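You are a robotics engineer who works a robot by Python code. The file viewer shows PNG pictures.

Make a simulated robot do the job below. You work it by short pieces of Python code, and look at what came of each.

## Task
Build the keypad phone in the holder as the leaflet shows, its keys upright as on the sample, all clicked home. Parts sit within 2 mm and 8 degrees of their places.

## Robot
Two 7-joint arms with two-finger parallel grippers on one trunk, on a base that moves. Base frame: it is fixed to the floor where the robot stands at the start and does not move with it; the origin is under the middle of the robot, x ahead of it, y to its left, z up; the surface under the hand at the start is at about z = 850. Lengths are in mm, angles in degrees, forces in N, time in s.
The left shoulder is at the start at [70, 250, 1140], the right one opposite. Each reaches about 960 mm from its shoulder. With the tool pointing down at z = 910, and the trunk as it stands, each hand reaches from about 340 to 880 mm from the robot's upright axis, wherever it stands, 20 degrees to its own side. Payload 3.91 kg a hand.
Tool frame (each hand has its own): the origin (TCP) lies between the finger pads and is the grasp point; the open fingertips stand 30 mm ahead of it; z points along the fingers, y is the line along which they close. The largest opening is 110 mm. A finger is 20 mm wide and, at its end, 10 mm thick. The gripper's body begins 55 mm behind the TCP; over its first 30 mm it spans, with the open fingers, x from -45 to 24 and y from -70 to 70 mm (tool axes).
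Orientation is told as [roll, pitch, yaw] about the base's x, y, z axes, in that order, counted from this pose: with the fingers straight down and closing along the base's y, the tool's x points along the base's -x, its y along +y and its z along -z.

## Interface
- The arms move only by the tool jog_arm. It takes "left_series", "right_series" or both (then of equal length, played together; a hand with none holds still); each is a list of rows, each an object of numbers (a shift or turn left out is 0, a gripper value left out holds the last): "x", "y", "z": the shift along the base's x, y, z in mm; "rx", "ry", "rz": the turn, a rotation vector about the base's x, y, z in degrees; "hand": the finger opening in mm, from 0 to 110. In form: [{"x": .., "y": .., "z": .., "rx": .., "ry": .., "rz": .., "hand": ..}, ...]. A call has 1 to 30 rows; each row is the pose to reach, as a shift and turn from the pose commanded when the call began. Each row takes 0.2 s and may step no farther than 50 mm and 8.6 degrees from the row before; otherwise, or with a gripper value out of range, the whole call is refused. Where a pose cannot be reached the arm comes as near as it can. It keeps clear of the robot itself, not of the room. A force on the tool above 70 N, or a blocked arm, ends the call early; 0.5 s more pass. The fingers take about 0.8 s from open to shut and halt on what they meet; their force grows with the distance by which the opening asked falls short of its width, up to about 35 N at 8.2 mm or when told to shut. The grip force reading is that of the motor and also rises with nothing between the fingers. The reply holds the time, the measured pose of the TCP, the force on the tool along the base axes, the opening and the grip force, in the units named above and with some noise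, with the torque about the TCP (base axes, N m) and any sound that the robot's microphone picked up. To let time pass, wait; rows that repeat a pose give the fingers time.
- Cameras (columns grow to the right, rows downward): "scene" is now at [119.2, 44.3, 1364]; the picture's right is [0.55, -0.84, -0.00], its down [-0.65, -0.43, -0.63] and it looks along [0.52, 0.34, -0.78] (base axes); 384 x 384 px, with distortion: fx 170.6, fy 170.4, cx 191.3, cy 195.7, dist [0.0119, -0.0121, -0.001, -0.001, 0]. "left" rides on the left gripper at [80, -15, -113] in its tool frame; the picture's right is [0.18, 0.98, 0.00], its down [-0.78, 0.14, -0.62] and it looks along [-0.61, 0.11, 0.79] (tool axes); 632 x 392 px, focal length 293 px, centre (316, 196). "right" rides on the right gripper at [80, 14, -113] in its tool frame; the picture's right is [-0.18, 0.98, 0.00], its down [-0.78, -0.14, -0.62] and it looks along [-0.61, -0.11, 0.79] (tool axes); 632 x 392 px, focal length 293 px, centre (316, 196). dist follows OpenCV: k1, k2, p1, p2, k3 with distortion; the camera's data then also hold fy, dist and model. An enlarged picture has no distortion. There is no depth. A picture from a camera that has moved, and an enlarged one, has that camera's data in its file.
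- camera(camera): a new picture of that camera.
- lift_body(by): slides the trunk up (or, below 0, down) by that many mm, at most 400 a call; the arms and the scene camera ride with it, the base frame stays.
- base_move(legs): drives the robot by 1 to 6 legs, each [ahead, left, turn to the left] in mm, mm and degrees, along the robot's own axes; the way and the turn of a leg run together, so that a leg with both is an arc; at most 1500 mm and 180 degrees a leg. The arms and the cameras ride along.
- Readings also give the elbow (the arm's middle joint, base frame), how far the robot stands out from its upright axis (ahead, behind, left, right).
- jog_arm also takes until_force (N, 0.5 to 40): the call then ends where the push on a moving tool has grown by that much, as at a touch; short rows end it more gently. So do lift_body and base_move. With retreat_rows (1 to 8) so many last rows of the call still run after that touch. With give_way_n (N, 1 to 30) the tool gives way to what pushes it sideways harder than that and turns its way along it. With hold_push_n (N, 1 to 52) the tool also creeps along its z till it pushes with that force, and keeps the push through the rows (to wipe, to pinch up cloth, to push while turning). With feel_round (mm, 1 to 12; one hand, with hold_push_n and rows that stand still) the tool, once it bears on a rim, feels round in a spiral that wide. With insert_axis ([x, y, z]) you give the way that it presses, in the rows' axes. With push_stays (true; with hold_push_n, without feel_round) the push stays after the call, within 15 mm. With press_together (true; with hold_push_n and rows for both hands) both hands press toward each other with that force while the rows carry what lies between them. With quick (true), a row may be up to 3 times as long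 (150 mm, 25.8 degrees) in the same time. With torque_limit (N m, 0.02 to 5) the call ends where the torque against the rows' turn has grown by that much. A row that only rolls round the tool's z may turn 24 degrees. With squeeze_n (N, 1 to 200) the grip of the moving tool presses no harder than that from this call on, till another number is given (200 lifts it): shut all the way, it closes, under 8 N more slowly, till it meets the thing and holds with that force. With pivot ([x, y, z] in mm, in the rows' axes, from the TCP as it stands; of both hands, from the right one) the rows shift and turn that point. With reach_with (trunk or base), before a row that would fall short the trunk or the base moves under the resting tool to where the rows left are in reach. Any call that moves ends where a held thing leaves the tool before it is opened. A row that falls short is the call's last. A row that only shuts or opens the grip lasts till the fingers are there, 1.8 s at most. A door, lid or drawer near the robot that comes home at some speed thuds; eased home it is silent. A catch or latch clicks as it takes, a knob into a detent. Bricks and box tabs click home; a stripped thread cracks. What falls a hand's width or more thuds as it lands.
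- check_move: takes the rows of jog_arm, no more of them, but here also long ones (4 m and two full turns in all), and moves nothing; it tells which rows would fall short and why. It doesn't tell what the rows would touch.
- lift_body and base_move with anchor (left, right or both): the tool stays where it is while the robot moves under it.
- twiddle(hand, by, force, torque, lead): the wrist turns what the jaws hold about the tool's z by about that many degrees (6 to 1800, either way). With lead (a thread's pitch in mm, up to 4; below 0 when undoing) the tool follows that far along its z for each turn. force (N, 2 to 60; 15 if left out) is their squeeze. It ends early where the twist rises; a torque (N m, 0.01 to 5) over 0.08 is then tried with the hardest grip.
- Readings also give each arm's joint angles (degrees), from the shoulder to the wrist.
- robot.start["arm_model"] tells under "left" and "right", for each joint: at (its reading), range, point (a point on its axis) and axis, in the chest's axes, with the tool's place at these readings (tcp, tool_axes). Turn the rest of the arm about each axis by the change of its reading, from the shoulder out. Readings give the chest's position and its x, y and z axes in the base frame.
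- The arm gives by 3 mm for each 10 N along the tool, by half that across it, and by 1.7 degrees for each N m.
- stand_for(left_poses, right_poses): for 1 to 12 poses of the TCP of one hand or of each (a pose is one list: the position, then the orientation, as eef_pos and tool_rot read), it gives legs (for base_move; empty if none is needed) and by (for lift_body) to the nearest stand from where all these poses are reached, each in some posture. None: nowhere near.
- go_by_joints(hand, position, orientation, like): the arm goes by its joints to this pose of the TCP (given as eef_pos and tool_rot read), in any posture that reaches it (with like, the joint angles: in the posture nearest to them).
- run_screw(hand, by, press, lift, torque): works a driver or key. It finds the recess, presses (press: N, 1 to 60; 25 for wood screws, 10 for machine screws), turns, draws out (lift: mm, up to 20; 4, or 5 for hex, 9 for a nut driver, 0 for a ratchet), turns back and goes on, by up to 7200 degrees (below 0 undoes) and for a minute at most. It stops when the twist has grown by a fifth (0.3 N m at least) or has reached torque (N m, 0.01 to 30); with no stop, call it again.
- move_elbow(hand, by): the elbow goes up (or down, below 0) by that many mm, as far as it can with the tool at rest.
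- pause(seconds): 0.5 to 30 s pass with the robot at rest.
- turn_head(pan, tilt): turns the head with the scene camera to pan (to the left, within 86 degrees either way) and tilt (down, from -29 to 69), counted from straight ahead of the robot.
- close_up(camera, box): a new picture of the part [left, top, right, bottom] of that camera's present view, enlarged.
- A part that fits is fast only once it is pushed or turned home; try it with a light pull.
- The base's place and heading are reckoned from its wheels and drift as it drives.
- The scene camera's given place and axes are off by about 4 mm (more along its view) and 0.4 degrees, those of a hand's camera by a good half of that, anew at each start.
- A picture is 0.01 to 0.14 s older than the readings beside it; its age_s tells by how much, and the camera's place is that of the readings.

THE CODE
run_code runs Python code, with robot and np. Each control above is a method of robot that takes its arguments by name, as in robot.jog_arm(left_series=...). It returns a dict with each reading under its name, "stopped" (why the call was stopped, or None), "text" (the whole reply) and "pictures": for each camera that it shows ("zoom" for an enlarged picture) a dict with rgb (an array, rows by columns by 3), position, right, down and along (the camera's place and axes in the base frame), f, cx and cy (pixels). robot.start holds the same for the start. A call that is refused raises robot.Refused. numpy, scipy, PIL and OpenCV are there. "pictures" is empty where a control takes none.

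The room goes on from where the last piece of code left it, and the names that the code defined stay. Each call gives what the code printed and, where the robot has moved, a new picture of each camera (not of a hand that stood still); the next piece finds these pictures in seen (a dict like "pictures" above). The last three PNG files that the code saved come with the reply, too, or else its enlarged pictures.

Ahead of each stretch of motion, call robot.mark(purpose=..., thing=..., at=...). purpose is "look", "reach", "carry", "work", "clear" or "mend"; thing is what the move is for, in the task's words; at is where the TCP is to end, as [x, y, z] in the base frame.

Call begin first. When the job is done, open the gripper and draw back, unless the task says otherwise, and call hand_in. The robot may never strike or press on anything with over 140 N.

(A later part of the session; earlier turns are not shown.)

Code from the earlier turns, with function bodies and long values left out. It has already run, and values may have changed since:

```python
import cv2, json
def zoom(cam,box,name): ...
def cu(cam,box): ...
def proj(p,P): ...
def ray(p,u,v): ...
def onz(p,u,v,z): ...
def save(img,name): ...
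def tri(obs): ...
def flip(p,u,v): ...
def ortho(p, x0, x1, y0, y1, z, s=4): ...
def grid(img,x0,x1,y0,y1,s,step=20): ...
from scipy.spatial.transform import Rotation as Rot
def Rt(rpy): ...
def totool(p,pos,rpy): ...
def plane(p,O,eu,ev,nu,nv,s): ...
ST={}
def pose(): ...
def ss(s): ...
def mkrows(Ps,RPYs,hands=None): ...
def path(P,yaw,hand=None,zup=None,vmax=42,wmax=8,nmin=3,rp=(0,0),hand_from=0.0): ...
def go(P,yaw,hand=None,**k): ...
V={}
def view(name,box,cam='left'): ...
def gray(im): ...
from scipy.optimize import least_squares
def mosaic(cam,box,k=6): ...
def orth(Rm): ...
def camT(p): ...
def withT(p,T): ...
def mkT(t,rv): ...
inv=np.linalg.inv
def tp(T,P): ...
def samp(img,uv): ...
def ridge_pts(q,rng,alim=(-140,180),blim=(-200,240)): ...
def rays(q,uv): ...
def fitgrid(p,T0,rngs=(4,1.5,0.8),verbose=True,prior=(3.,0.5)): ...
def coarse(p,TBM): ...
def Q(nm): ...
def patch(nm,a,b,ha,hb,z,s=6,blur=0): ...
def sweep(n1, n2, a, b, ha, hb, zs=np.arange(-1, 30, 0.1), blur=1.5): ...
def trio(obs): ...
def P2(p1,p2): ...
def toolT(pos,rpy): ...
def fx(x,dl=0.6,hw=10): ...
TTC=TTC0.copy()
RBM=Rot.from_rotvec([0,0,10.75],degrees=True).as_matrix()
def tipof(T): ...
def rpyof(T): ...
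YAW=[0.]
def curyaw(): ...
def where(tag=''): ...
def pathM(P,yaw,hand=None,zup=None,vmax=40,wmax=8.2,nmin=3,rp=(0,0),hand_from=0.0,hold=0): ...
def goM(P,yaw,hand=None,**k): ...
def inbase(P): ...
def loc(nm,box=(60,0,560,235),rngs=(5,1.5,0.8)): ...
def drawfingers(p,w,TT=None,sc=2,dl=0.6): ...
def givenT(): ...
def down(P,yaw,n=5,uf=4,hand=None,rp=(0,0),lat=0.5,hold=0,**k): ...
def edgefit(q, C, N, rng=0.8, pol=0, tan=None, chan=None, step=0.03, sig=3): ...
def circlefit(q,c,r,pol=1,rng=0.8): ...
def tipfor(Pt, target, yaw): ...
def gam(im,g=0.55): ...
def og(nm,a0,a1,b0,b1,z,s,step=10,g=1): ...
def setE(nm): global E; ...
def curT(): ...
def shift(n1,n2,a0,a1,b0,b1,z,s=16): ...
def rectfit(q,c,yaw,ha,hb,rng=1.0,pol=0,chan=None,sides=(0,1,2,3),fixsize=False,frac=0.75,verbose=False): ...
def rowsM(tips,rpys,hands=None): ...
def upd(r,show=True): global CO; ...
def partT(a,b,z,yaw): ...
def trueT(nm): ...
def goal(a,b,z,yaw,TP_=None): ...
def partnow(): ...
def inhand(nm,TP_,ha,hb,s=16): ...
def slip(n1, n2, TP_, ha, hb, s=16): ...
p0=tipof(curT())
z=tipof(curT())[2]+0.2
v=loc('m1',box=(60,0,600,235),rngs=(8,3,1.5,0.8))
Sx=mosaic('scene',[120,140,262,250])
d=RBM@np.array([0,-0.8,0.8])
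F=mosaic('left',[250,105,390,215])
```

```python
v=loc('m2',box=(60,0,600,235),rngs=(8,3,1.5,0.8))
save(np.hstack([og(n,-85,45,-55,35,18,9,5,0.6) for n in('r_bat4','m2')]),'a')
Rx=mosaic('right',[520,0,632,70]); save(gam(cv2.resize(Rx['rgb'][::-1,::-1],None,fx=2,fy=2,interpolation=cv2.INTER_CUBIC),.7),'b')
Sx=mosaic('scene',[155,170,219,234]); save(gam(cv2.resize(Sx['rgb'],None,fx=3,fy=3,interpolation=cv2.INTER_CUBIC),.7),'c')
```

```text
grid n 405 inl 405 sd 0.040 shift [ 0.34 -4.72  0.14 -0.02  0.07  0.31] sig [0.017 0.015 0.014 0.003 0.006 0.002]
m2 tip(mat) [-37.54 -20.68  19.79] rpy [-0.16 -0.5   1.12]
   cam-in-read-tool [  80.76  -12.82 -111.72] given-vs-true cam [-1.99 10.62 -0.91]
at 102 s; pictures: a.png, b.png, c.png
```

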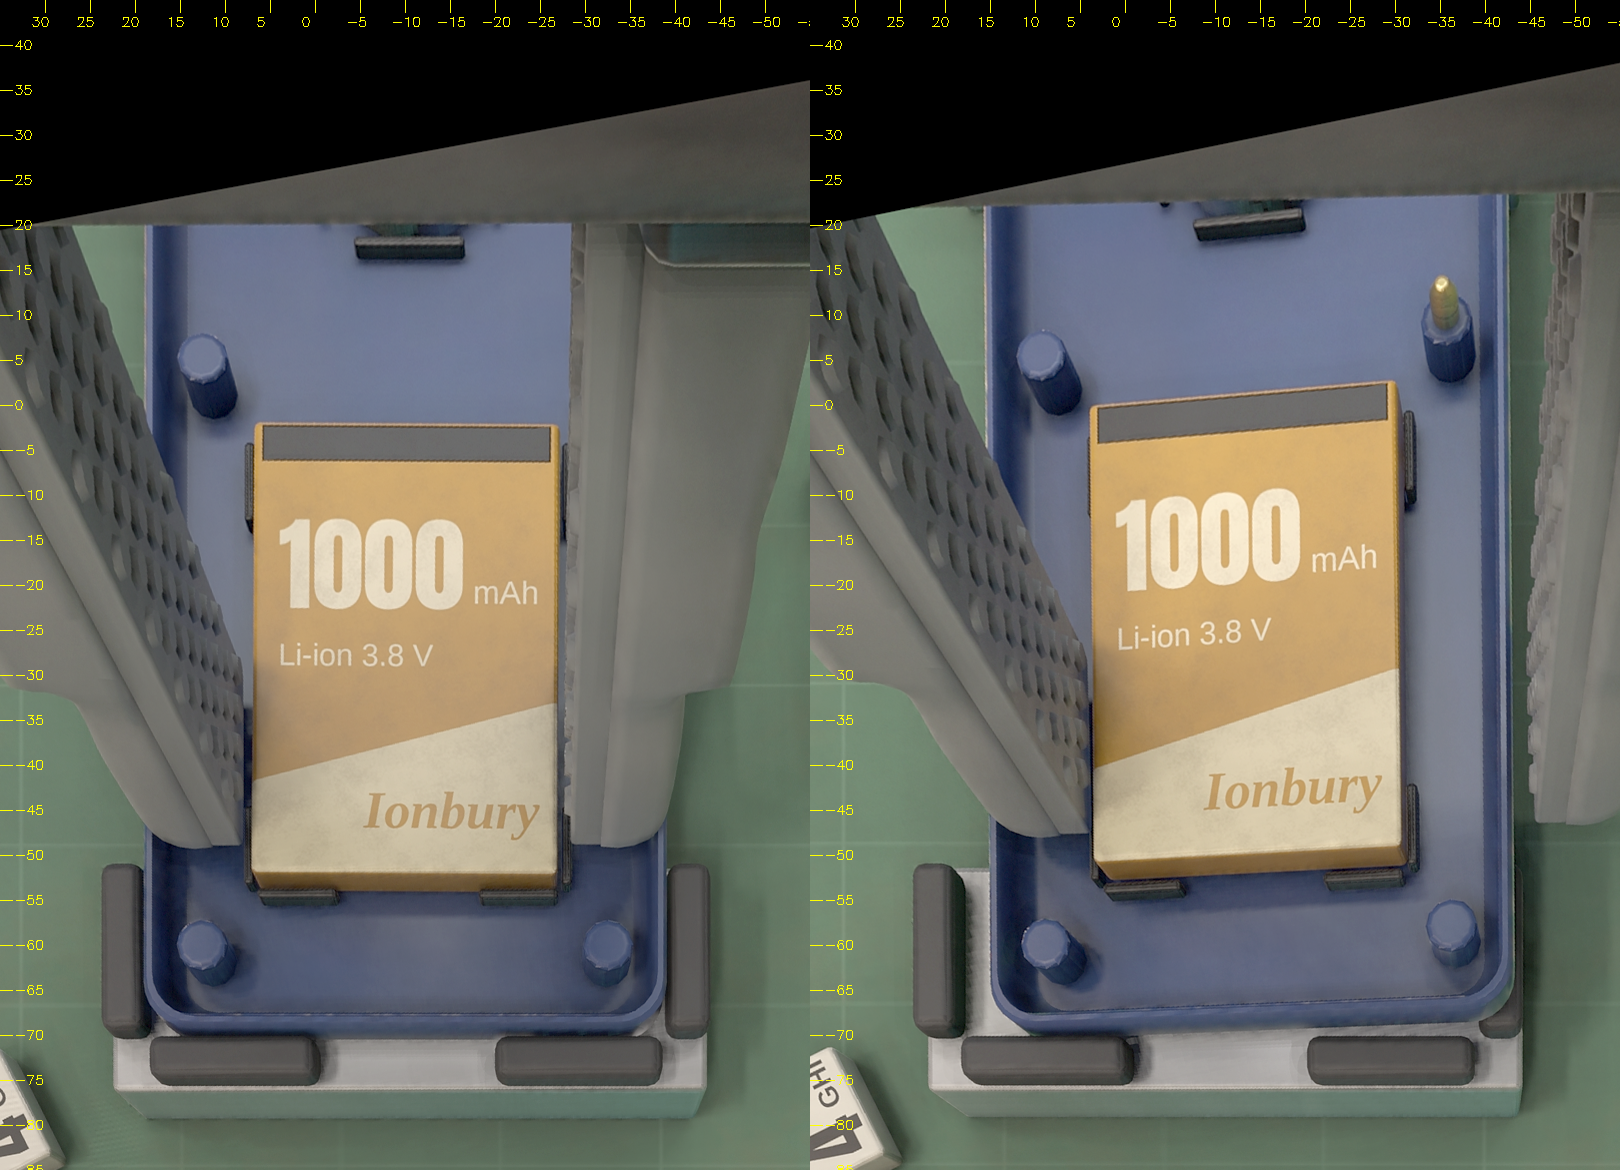

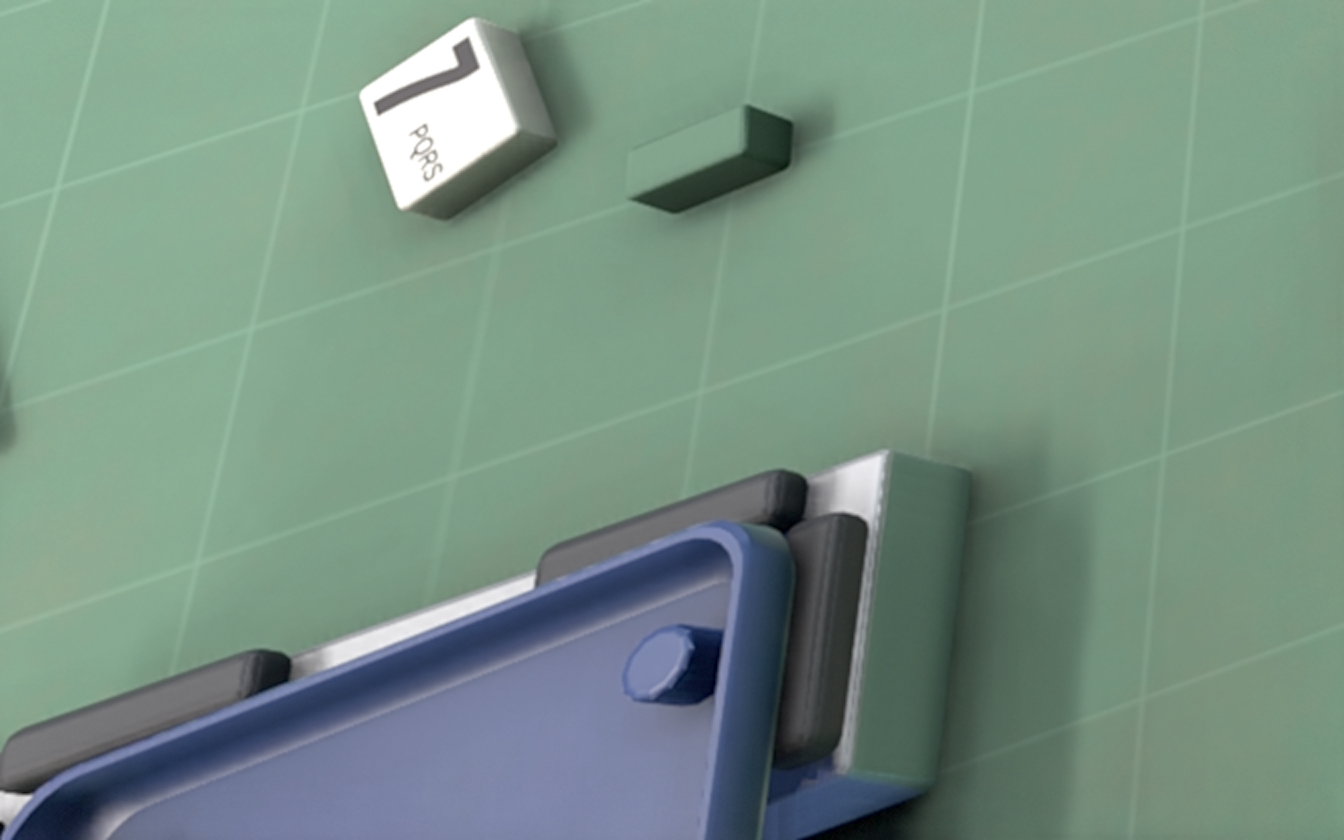

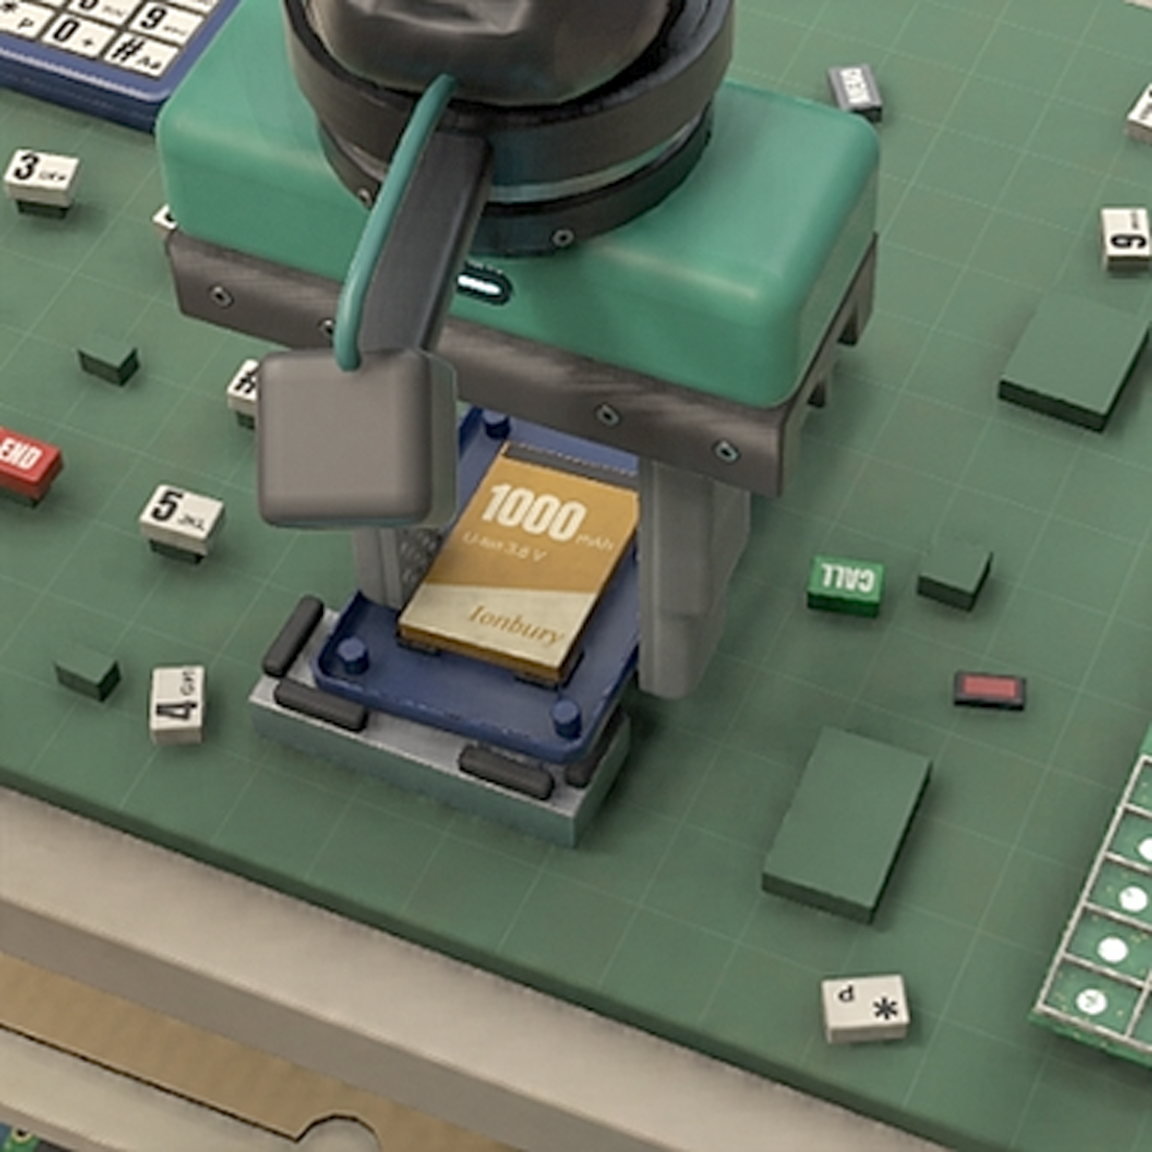

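```python
RBM=Rot.from_rotvec([0,0,9.8],degrees=True).as_matrix()
TBM=camT(V['m2'])@inv(V['m2']['T'])
robot.mark(purpose="mend",thing="back shell",at=inbase([-6,-14.3,21.3]))
tips=[[-37.5,-20.1,21.6],[-34,-19.9,22.2],[-24,-19.8,22.2],[-12,-19.8,21.8],[-6,-19.8,21.3],[-6,-19.8,21.3]]
r=upd(robot.jog_arm(left_series=rowsM(tips,[[0,0,0.3]]*6))); where(); YAW[0]=0
v=loc('m3',box=(60,0,600,235),rngs=(5,1.5,0.8))
save(og('m3',-75,60,-55,35,20,9,5,0.6),'a')
```

```text
t 103.6 pos [445.1, 270.7, 911.1] rot [0.2, 0.6, 10.0] F [-0.5, 0.5, -0.2] M [0.02, 0.02, -0.01] w 47.6 gf 0.0 stop None ["left joints allow a turn about the tool's z of: [240.0, -90.0]"]
 tip(mat) [ -6.29 -18.49  22.4 ] rpy [0.04 0.4  0.12]
grid n 439 inl 439 sd 0.042 shift [-0.78 -1.08 -0.27  0.04 -0.11  0.01] sig [0.017 0.015 0.013 0.003 0.006 0.002]
m3 tip(mat) [ -6.79 -19.46  22.3 ] rpy [0.08 0.29 0.13]
   cam-in-read-tool [  80.82  -13.59 -112.31] given-vs-true cam [0.76 0.33 0.82]
at 104 s; pictures: scene, left, a.png
```

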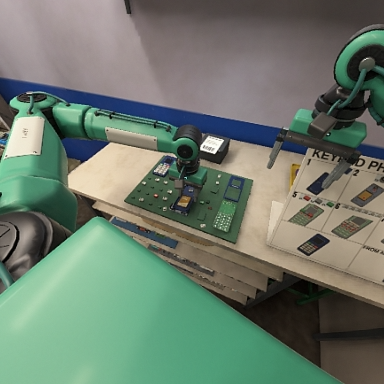

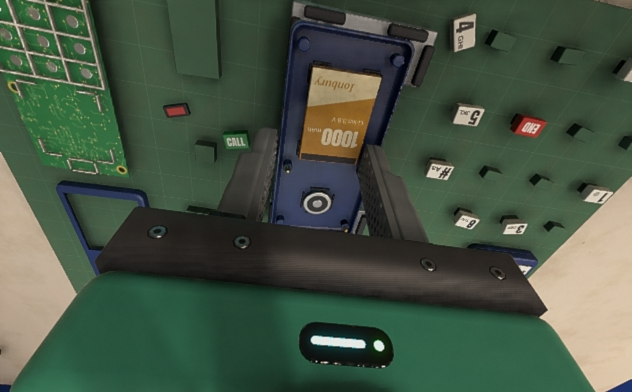

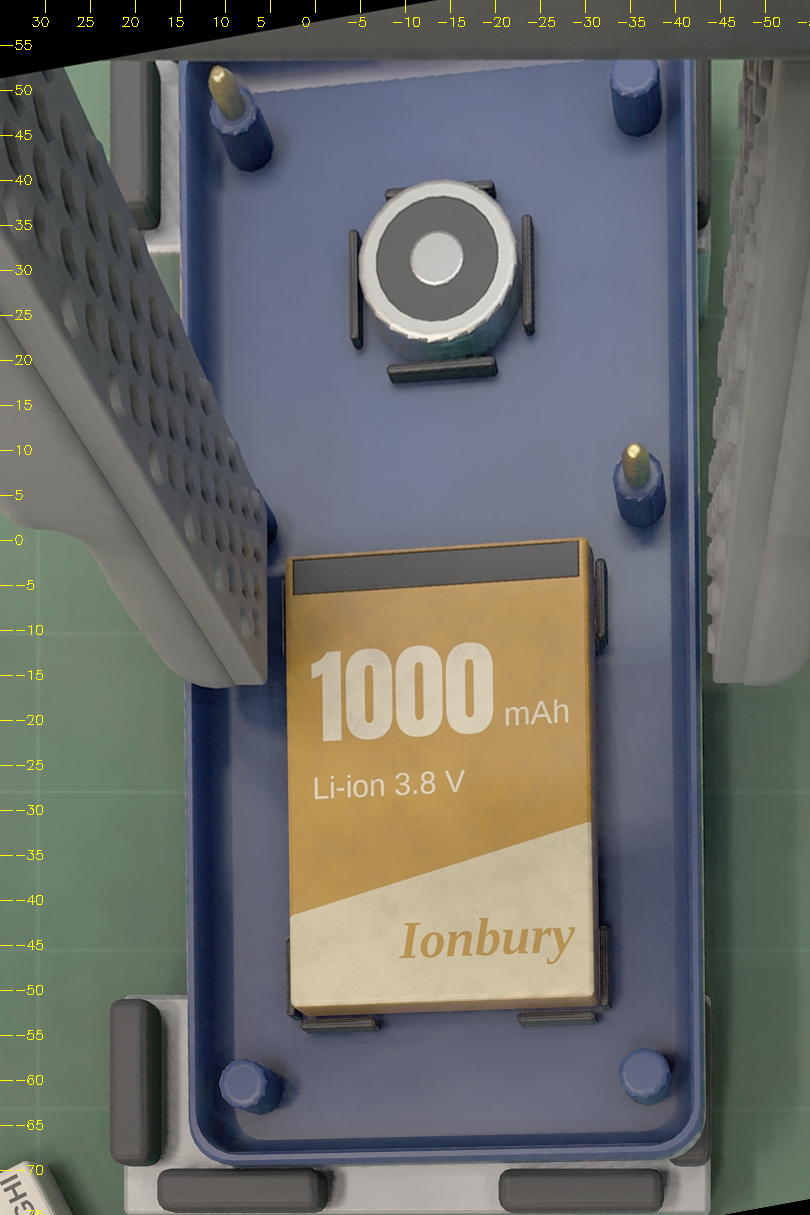

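```python
tips=[[-6.5,-19.3,21.1]]+[[-6.5,b,21.1] for b in np.linspace(-18.2,-14.0,5)]
r=upd(robot.jog_arm(left_series=rowsM(tips,[[0,0,0.1]]*6),until_force=4)); where()
v=loc('m4',box=(60,0,600,235),rngs=(5,1.5,0.8))
save(og('m4',-75,60,-55,35,18,9,5,0.6),'a')
print(rectfit(Q(v),[-26.8,-9.9,19.2],0,24.9,16.85,pol=-1,chan=[1,0,0],verbose=True))
```

```text
t 105.2 pos [444.5, 276.2, 908.3] rot [0.4, 0.1, 10.0] F [-0.1, 0.5, 0.8] M [-0.03, 0.02, 0.03] w 47.6 gf 0.0 stop None ["left joints allow a turn about the tool's z of: [240.0, -90.0]"]
 tip(mat) [ -6.16 -13.84  19.49] rpy [ 0.28 -0.21  0.13]
grid n 438 inl 438 sd 0.042 shift [ 0.48 -0.52  1.12 -0.09  0.08 -0.  ] sig [0.017 0.016 0.013 0.003 0.006 0.002]
m4 tip(mat) [ -5.87 -14.58  20.47] rpy [ 0.19 -0.14  0.12]
   cam-in-read-tool [  80.99  -13.4  -113.06] given-vs-true cam [0.11 1.06 0.48]
[(0, np.float64(-0.01), np.float32(209.0)), (1, np.float64(-0.0), np.float32(378.0)), (2, np.float64(-0.01), np.float32(301.0)), (3, np.float64(0.02), np.float32(228.0))]
(array([-26.33 ,  -9.112,  -0.176,  24.945,  16.882]), 0.011)
at 105 s; pictures: scene, left, a.png
```

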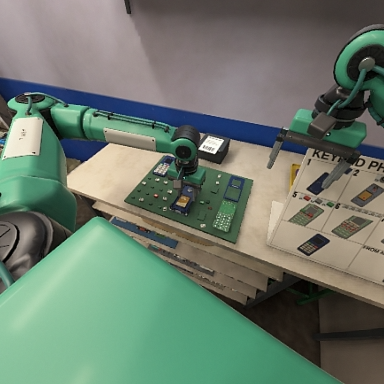

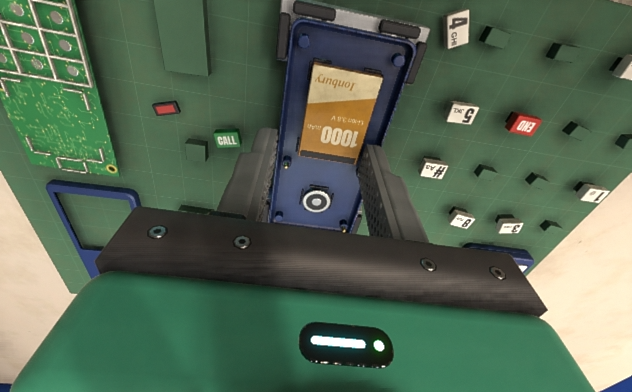

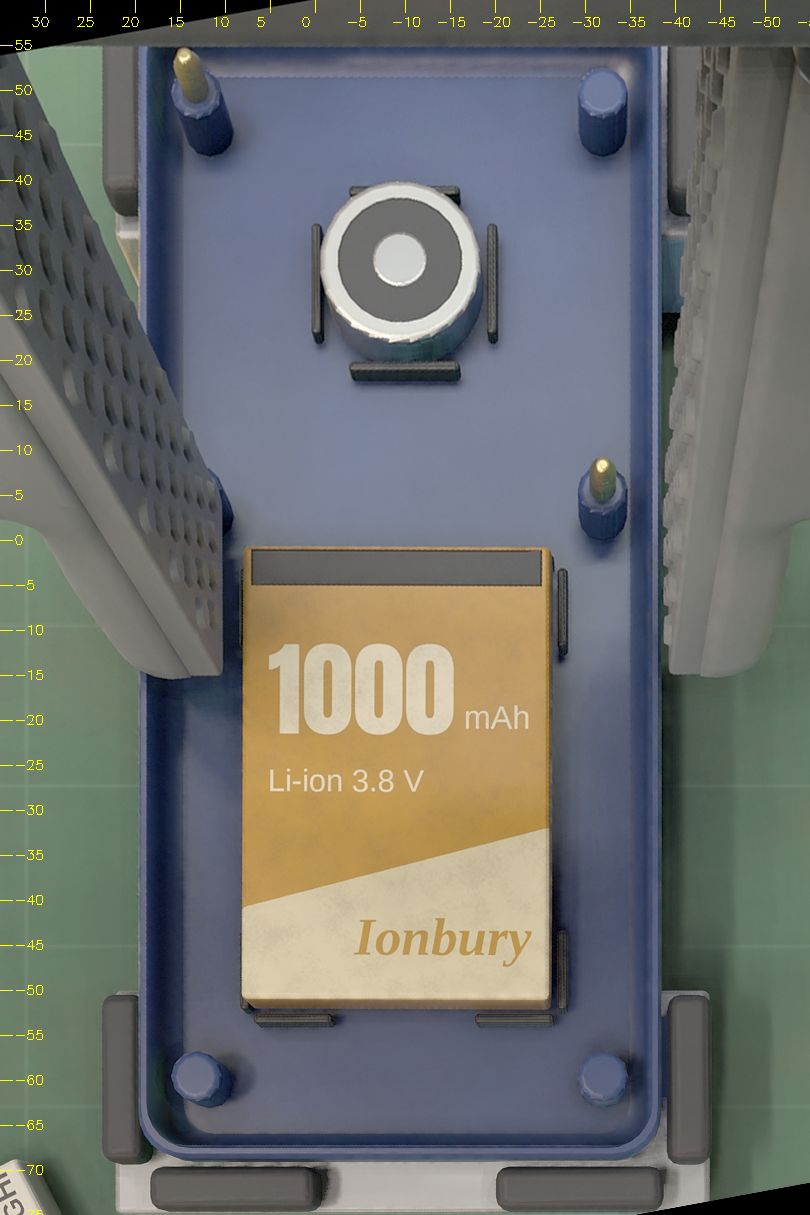

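```python
robot.mark(purpose="work",thing="battery",at=inbase([-26.5,-9.5,20]))
tips=[[-6.5,-14.3,25],[-10,-13.5,30],[-18,-11.5,31],[-24,-10,29],[-26.5,-9.5,26],[-26.5,-9.5,23.5]]
r=upd(robot.jog_arm(left_series=rowsM(tips,[[0,0,0]]*6,[None,None,4,4,4,4]))); where()
r=upd(robot.jog_arm(left_series=[{}]*6,hold_push_n=11)); where()
v=loc('m5',box=(100,0,530,235),rngs=(4,1.5,0.8))
save(og('m5',-75,30,-45,25,18,10,5,0.6),'a')
print(rectfit(Q(v),[-26.8,-9.5,18.3],0,24.9,16.85,pol=-1,chan=[1,0,0],sides=(1,2,3),fixsize=True,verbose=True))
```

```text
t 106.9 pos [422.5, 276.5, 912.3] rot [0.1, 0.0, 10.0] F [0.3, -0.3, -0.5] M [0.01, 0.03, 0.0] w 5.4 gf 0.0 stop None ["left joints allow a turn about the tool's z of: [240.0, -90.0]"]
 tip(mat) [-27.46 -10.66  24.37] rpy [-0.11 -0.24  0.12]
t 108.2 pos [424.7, 276.6, 908.7] rot [0.1, -0.1, 10.0] F [0.5, 2.3, 11.3] M [0.03, 0.03, -0.02] w 5.4 gf 0.1 stop None ['left_mean force: [-0.07, 1.78, 9.22]', 'right_mean force: [-0.02, 0.13, -0.08]', "left joints allow a turn about the tool's z of: [240.0, -90.0]", 'heard: snap']
 tip(mat) [-25.21 -10.95  20.78] rpy [-0.11 -0.34  0.12]
grid n 415 inl 415 sd 0.044 shift [-1.03  1.17 -0.55  0.03  0.03  0.02] sig [0.021 0.02  0.017 0.004 0.007 0.003]
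m5 tip(mat) [-26.31  -9.68  20.2 ] rpy [-0.08 -0.31  0.14]
   cam-in-read-tool [  80.6   -12.87 -112.96] given-vs-true cam [1.53 0.38 0.99]
[(1, np.float64(-0.01), np.float32(43.0)), (2, np.float64(-0.01), np.float32(267.0)), (3, np.float64(-0.01), np.float32(160.0))]
(array([-26.622,  -9.668,  -0.229,  24.9  ,  16.851]), 0.025)
at 108 s; pictures: scene, left, a.png
```

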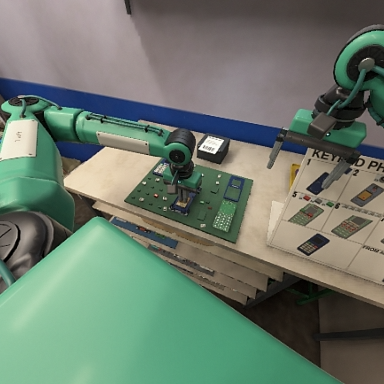

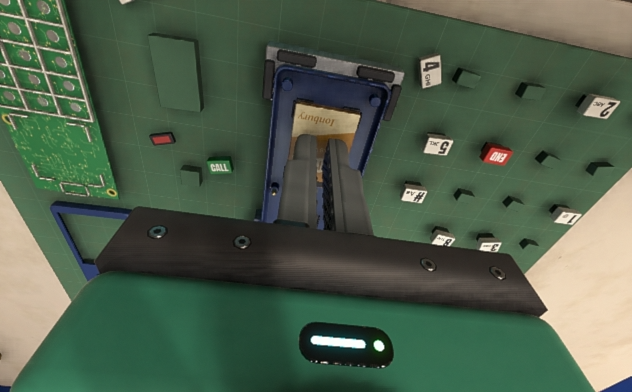

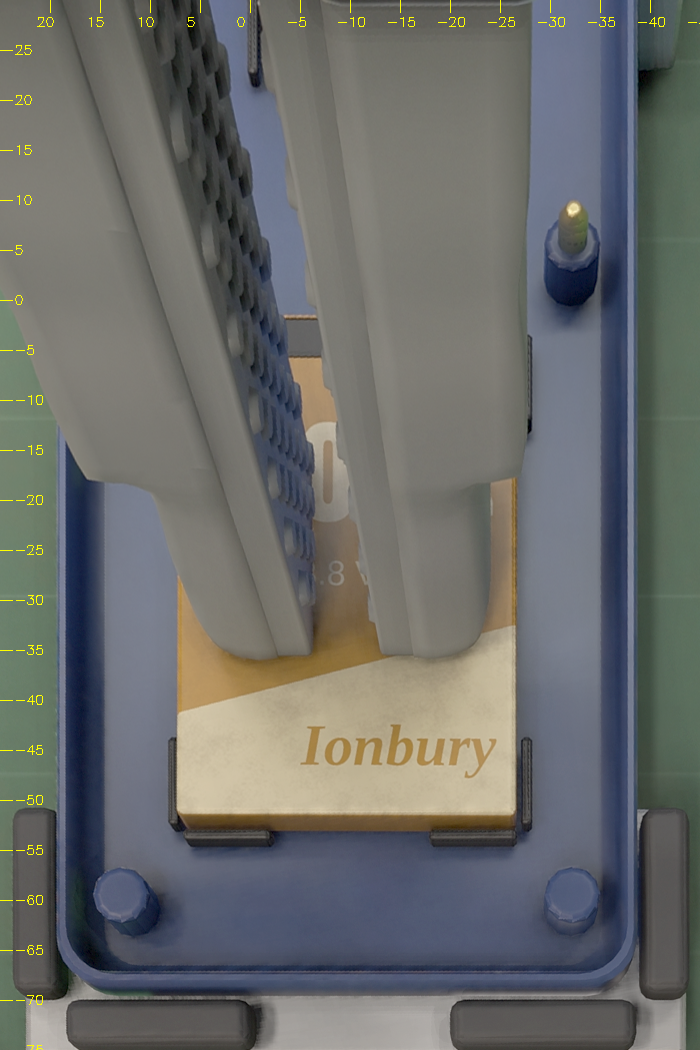

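```python
TTC_old=TTC.copy(); TTC[:3,3]=[81.4,-17.0,-116.4]; setE('m5'); where()
robot.mark(purpose="reach",thing="board",at=inbase([-20,-156.7,7]))
goM([-20,-156.7,19],-0.9,hand=60,zup=38,nmin=11,hand_from=0.25,hold=1)
v=loc('h_brd',box=(100,0,632,235))
save(v['rgb'][::-1,::-1][::2,::2],'a')
save(og('h_brd',-90,55,-195,-120,8.3,9,5),'b')
```

```text
tip(mat) [-25.3   -9.68  18.4 ] rpy [-0.08 -0.31  0.14]
t 110.7 pos [452.8, 132.2, 911.0] rot [0.2, 0.3, 9.0] F [0.1, -0.1, -0.1] M [0.02, 0.01, -0.01] w 59.4 gf 0.1 stop None ["left joints allow a turn about the tool's z of: [260.0, -80.0]"]
  est tip(mat) [ -22.56 -156.7    21.18] rpy [ 0.02  0.09 -0.86]
grid n 246 inl 233 sd 0.048 shift [ 1.49  0.54 -0.72 -0.04  0.04  0.03] sig [0.035 0.024 0.027 0.007 0.011 0.004]
h_brd tip(mat) [ -21.18 -156.2    20.39] rpy [-0.02  0.13 -0.82]
   cam-in-read-tool [  80.92  -11.39 -111.72] given-vs-true cam [-0.11  1.32 -0.2 ]
at 111 s; pictures: scene, left, a.png, b.png
```

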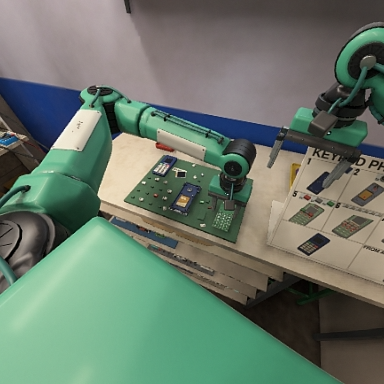

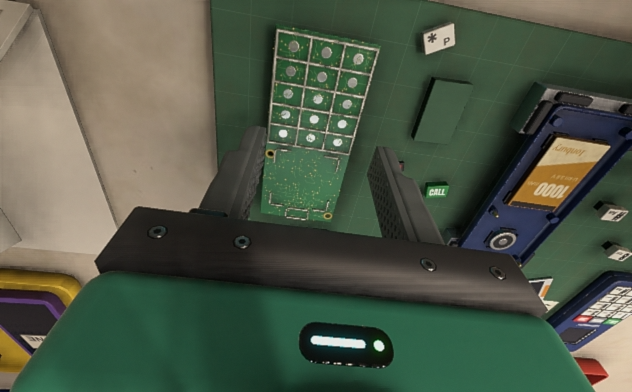

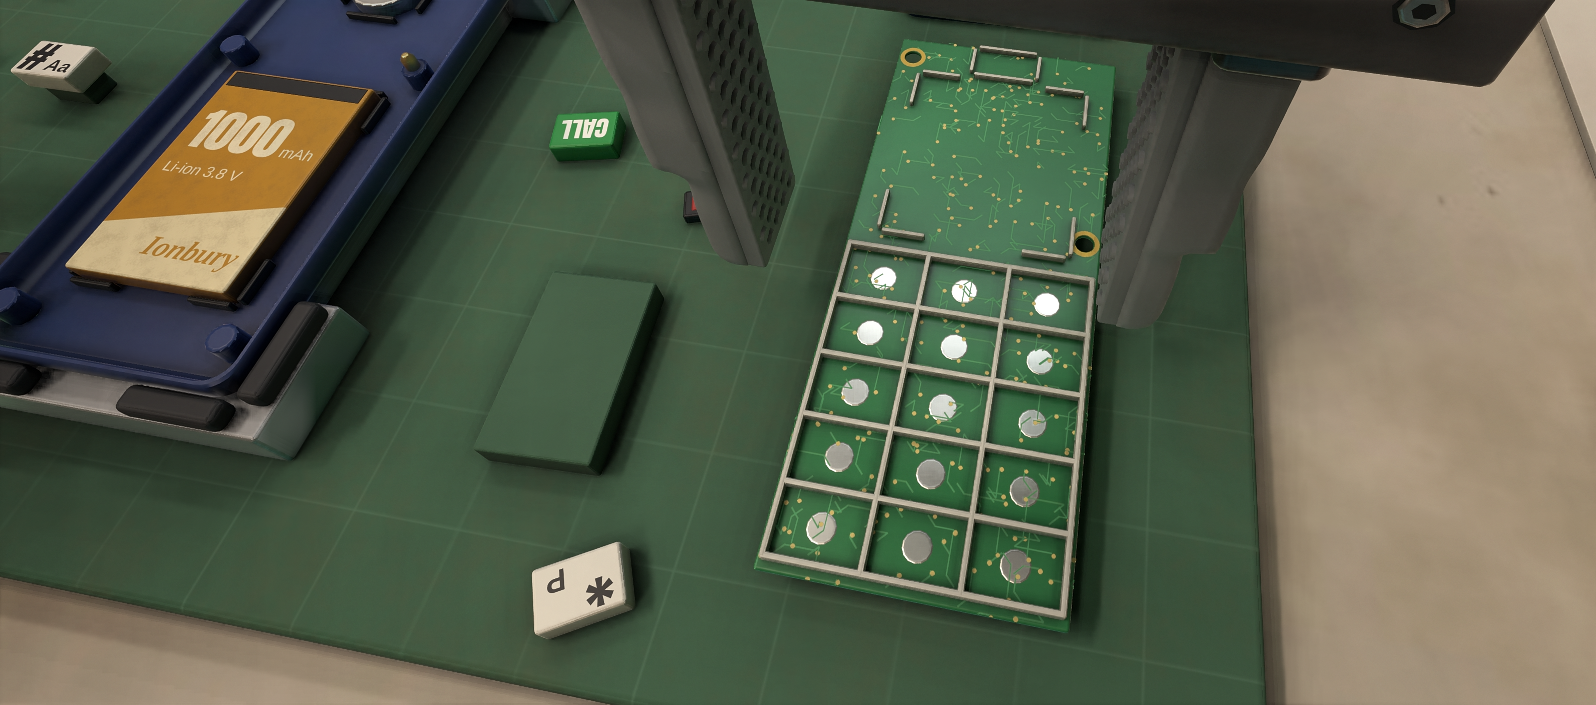

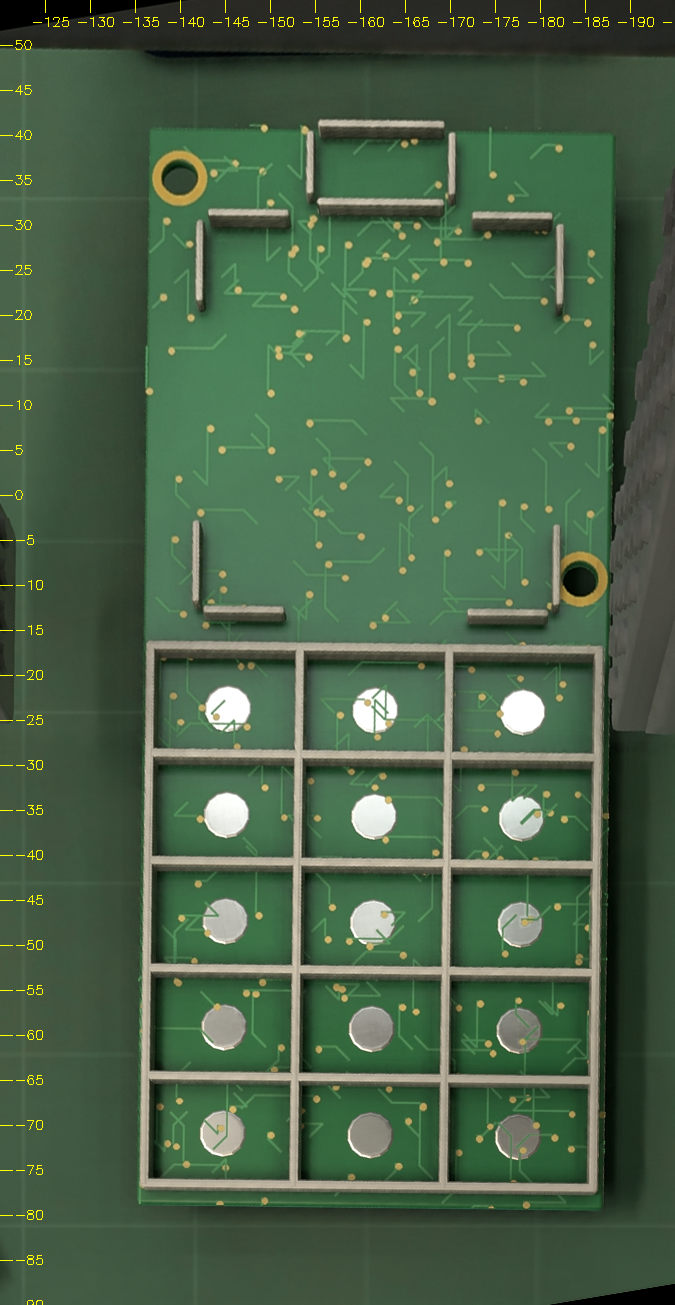

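```python
q=Q('h_brd')
xb,e=rectfit(q,[-19.3,-161.8,8.3],-0.7,59.8,25.85,rng=0.6,pol=-1,chan=[0,1,0],verbose=True); print(xb,e)
TB0=partT(xb[0],xb[1],8.3,xb[2])
h1=circlefit(q,[35.2,-140,8.35],3.0,pol=-1,rng=0.5); h2=circlefit(q,[-9.3,-184.4,8.35],3.0,pol=-1,rng=0.5)
print(h1,h2); H1=tp(inv(TB0),h1[0]);H2=tp(inv(TB0),h2[0]); print('holes',H1,H2)
pads=[]
for i in range(5):
    for j in range(3):
        c=tp(TB0,[-4.7-11.8*i,16.4-16.4*j,0.2]); cc=circlefit(q,c,2.45,pol=-1,rng=0.6); pads.append(tp(inv(TB0),cc[0]))
pads=np.array(pads).reshape(5,3,3); print(pads[...,0].round(2),pads[...,1].round(2))
qb=withT(V['h_brd'],inv(TB0)@V['h_brd']['T'])
save(grid(ortho(qb,-16,64,-29,29,1.5,14),-16,64,-29,29,14,5),'a')
down([xb[0]-0.5,xb[1],7.1],xb[2],n=4,uf=4,lat=0.3,hold=1)
v=loc('g_brd',box=(100,0,632,235),rngs=(3,0.8))
```

```text
[(0, np.float64(0.01), np.float32(78.0)), (1, np.float64(-0.01), np.float32(263.0)), (2, np.float64(-0.0), np.float32(162.0)), (3, np.float64(-0.18), np.float32(206.0))]
[ -19.326 -161.451   -0.634   59.855   25.503] 0.037
(array([  35.21133444, -139.92924109,    8.35      ]), np.float64(3.040680987405812), np.float64(0.012729614178215568)) (array([  -9.3270944 , -184.41700846,    8.35      ]), np.float64(3.0354658161316377), np.float64(0.020857850162760816))
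holes [5.42958539e+01 2.21239057e+01 5.00000000e-02] [ 10.25241606 -22.85396296   0.05      ]
[[ -4.69  -4.69  -4.69]
 [-16.48 -16.48 -16.48]
 [-28.26 -28.21 -28.24]
 [-40.02 -40.03 -40.03]
 [-51.81 -51.8  -51.82]] [[ 16.11  -0.23 -16.59]
 [ 16.13  -0.2  -16.56]
 [ 16.14  -0.18 -16.55]
 [ 16.16  -0.19 -16.55]
 [ 16.18  -0.17 -16.56]]
t 112.0 pos [456.5, 126.3, 896.5] rot [0.1, 0.4, 9.0] F [-0.3, -0.8, -0.6] M [0.03, 0.01, 0.03] w 59.4 gf 0.0 stop None ["left joints allow a turn about the tool's z of: [260.0, -80.0]"]
  est tip(mat) [ -18.56 -162.75    5.92] rpy [-0.12  0.23 -0.83]
grid n 194 inl 186 sd 0.045 shift [-0.31 -0.3   0.33  0.09 -0.06  0.01] sig [0.035 0.037 0.031 0.012 0.012 0.006]
g_brd tip(mat) [ -18.71 -162.82    6.36] rpy [-0.03  0.17 -0.81]
   cam-in-read-tool [  80.99  -13.32 -112.06] given-vs-true cam [ 0.08 -0.25 -0.24]
at 112 s; pictures: scene, left, a.png
```

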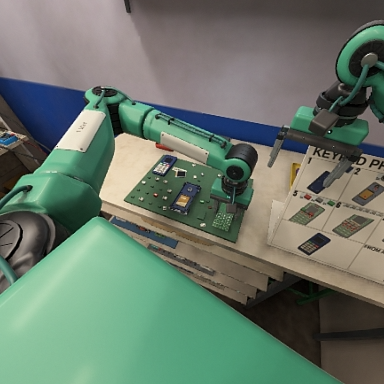

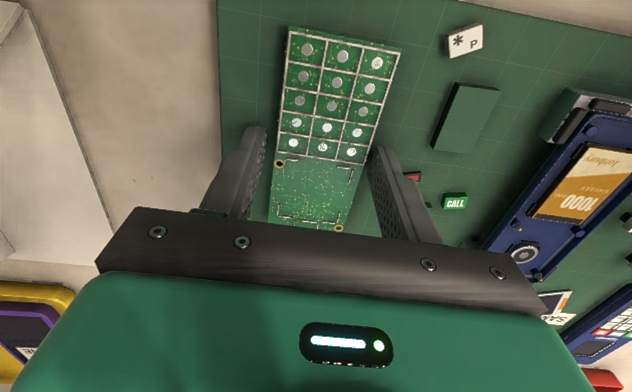

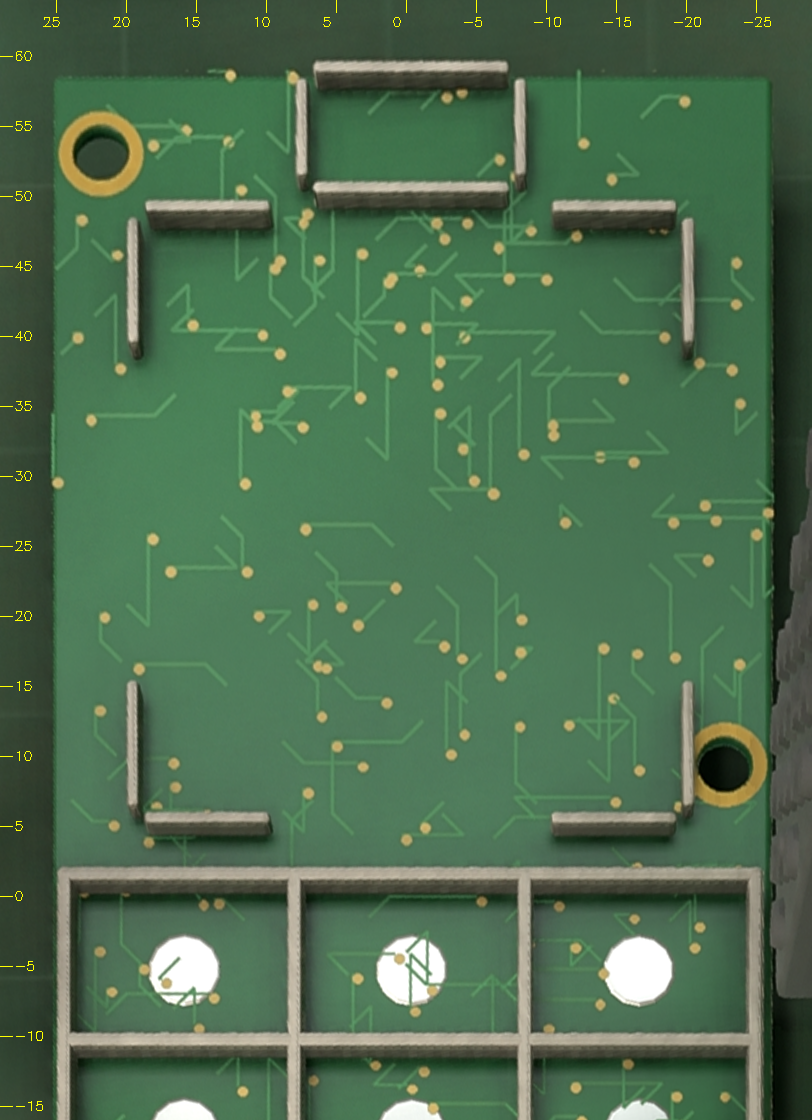

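```python
TB0=TB0@mkT([0,-0.28,0],[0,0,-0.05])
BS=10
def boardimg(v,T,s=BS,box=(-58,58,-24.5,24.5)):
    return ortho(withT(v,inv(T)@v['T']),*box,0,s)
from scipy.spatial import cKDTree
def viasfind(im):
    im=im.astype(np.float32); g=cv2.GaussianBlur(im[...,0]-im[...,2],(0,0),1.5); g=g-cv2.GaussianBlur(g,(0,0),10)
    return g
# landmarks: gold vias on the board's top face
def findvias(v,T,thr=22):
    s=16; box=(-60,60,-26,26); im=boardimg(v,T,s,box).astype(np.float32)
    g=cv2.GaussianBlur(im[...,0]-im[...,2],(0,0),3)-cv2.GaussianBlur(im[...,0]-im[...,2],(0,0),8)
    mx=(g==cv2.dilate(g,np.ones((11,11))))&(g>thr); out=[]
    for j,i in zip(*np.nonzero(mx)):
        if not(8<j<g.shape[0]-9 and 8<i<g.shape[1]-9): continue
        w=np.clip(g[j-6:j+7,i-6:i+7]-0.4*g[j,i],0,None); yy,xx=np.mgrid[-6:7,-6:7]
        m=w.sum(); cy=(w*yy).sum()/m; cx=(w*xx).sum()/m
        C=np.cov(np.stack([yy.ravel(),xx.ravel()]),aweights=w.ravel()+1e-9); ev=np.linalg.eigvalsh(C)
        if ev[1]/ev[0]<1.5: out.append([60-(j+cy)/s,26-(i+cx)/s,0])
    return np.array(out).reshape(-1,3)
VIA=findvias(V['h_brd'],TB0,12); print(len(VIA))
def fitboard(v,T0,rng=1.2,planar=False,verbose=True,thr=8):
    T=T0.copy(); q=Q(v)
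    for it in range(3):
        P=findvias(v,T,thr); uv=proj(q,tp(T,P))
        if it==0:
            D=(P[:,None]-VIA[None])[...,:2].reshape(-1,2); D=D[np.abs(D).max(1)<rng+1.5]
            cnt=np.array([len(x) for x in cKDTree(D).query_ball_point(D,0.35)]); off=np.r_[D[cnt.argmax()],0]
        else: off=np.zeros(3)
        d,i=cKDTree(VIA).query(P-off); ok=d<(0.8 if it==0 else 0.3)
        def res(x):
            y=x*[1,1,0,0,0,1] if planar else x
            return np.r_[(proj(q,tp(T@mkT(y[:3],y[3:]),VIA[i[ok]]))-uv[ok]).ravel(),1e-3*x]
        s=least_squares(res,np.r_[off,0,0,0],loss='cauchy',f_scale=0.7); y=s.x*[1,1,0,0,0,1] if planar else s.x; T=T@mkT(y[:3],y[3:])
    if verbose: print('board n',ok.sum(),'px %.2f'%np.median(np.abs(s.fun[:-6])),'pose',T[:3,3].round(2),Rot.from_matrix(T[:3,:3]).as_euler('xyz',degrees=True).round(2))
    return T
fitboard(V['g_brd'],TB0); fitboard(V['h_brd'],TB0)
d=RBM@np.array([-0.3,0.8,0.5])
row={'x':d[0],'y':d[1],'z':d[2]}
r=upd(robot.jog_arm(left_series=[row,dict(row,hand=0)],squeeze_n=8)); where()
v=loc('c_brd',box=(100,0,632,235),rngs=(3,0.8)); Tb=fitboard(v,TB0)
TP=inv(trueT('c_brd'))@Tb; print(TP.round(2))
```

```text
214
board n 208 px 0.03 pose [ -19.32 -161.72    8.3 ] [ 0.01  0.02 -0.67]
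board n 214 px 0.00 pose [ -19.33 -161.73    8.3 ] [ 0.    0.   -0.68]
t 113.3 pos [455.5, 127.3, 896.9] rot [0.0, 0.5, 9.0] F [-0.4, 1.3, 0.8] M [0.02, -0.01, -0.02] w 51.2 gf 9.4 stop None ["left joints allow a turn about the tool's z of: [260.0, -80.0]"]
 tip(mat) [ -19.58 -161.71    6.76] rpy [-0.13  0.27 -0.81]
grid n 194 inl 187 sd 0.042 shift [ 1.05 -0.01  0.37 -0.03  0.05 -0.  ] sig [0.034 0.029 0.027 0.009 0.011 0.005]
c_brd tip(mat) [ -18.67 -161.8     7.05] rpy [-0.16  0.32 -0.81]
   cam-in-read-tool [  80.2   -12.36 -113.5 ] given-vs-true cam [-0.17  0.7   0.83]
board n 209 px 0.02 pose [ -19.23 -161.78    8.33] [ 0.    0.   -0.65]
[[-1.000e+00  0.000e+00  1.000e-02  5.600e-01]
 [ 0.000e+00  1.000e+00 -0.000e+00  1.000e-02]
 [-1.000e-02 -0.000e+00 -1.000e+00  2.872e+01]
 [ 0.000e+00  0.000e+00  0.000e+00  1.000e+00]]
at 113 s; pictures: scene, left, 1118_zoom.png, 1119_zoom.png, 1120_zoom.png
```

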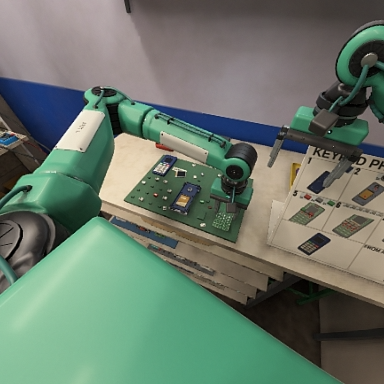

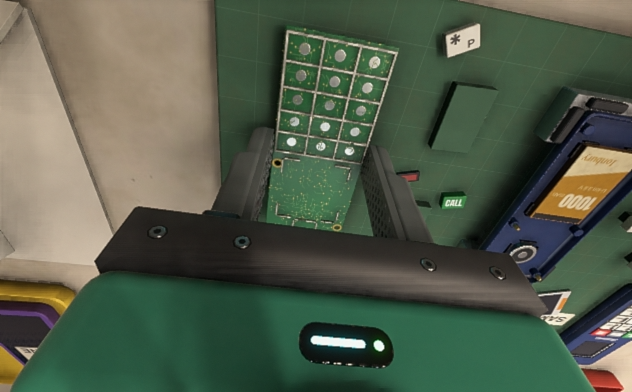

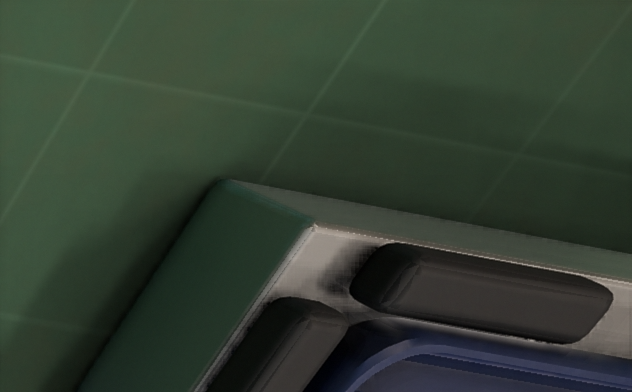

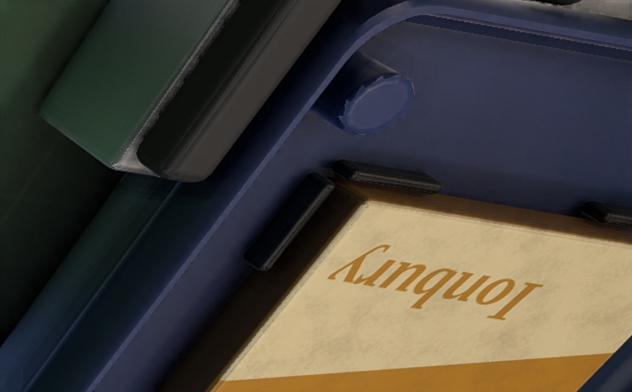

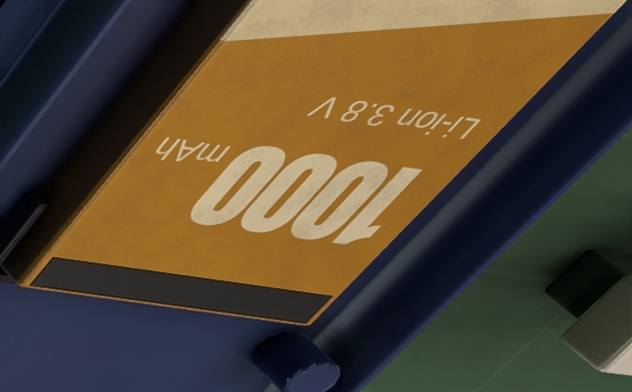

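```python
for c in([-59.6,12.9,18.35],[-59.6,-32.1,18.35]): print(circlefit(Q('m5'),c,2.7,pol=0,rng=0.5))
save(np.hstack([og('m5',-2,14,-40,-24,18.4,36,2,0.6),og('c_brd',-2,14,-40,-24,18.4,36,2,0.6),og('m5',-68,-52,-40,-24,18.4,36,2,0.6)]),'b')
tg,yw,rp=goal(-4.9,-9.6,27.0,0); print(tg,yw,rp)
robot.mark(purpose="carry",thing="board",at=inbase(tg-[0,0,7]))
goM(tg,yw,rp=rp,zup=40,nmin=12,hold=2)
v=loc('h_brdseat',box=(100,0,530,235)); T=partnow(); Tb=fitboard(v,T)
save(np.hstack([og(v,-75,65,-44,24,18,9,5,0.6),og(v,-75,65,-44,24,Tb[2,3],9,5,0.6)]),'a')
```

```text
(array([-59.51570995,  12.88712902,  18.35      ]), np.float64(2.6983431373724525), np.float64(0.04503963622976867))
(array([-59.47657488, -32.12928255,  18.35      ]), np.float64(2.6455863209174924), np.float64(0.048947784321253615))
[-4.34242928 -9.61270387 25.71361343] -0.1613622484146596 (np.float64(-0.15994542960016042), np.float64(0.31984165685489585))
t 116.2 pos [443.0, 280.4, 916.3] rot [0.3, 0.3, 10.1] F [0.2, -0.7, -0.4] M [-0.01, 0.02, -0.01] w 51.2 gf 9.4 stop None ['left_mean force: [-0.3, 0.24, -0.01]', 'right_mean force: [-0.04, -0.27, -0.07]', "left joints allow a turn about the tool's z of: [240.0, -90.0]"]
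  est tip(mat) [-4.85 -8.6  26.05] rpy [0.14 0.13 0.29]
grid n 386 inl 377 sd 0.040 shift [-0.08 -0.16  0.69  0.06  0.01 -0.17] sig [0.02  0.018 0.015 0.004 0.007 0.002]
h_brdseat tip(mat) [-4.91 -8.84 26.75] rpy [0.2  0.14 0.12]
   cam-in-read-tool [  79.64  -13.26 -112.16] given-vs-true cam [ 0.43 -0.07 -0.58]
   part [-5.47 -8.84 28.03] [ 0.36 -0.18  0.28]
board n 208 px 0.03 pose [-5.48 -8.85 28.1 ] [ 0.35 -0.18  0.28]
at 116 s; pictures: scene, left, b.png, a.png
```

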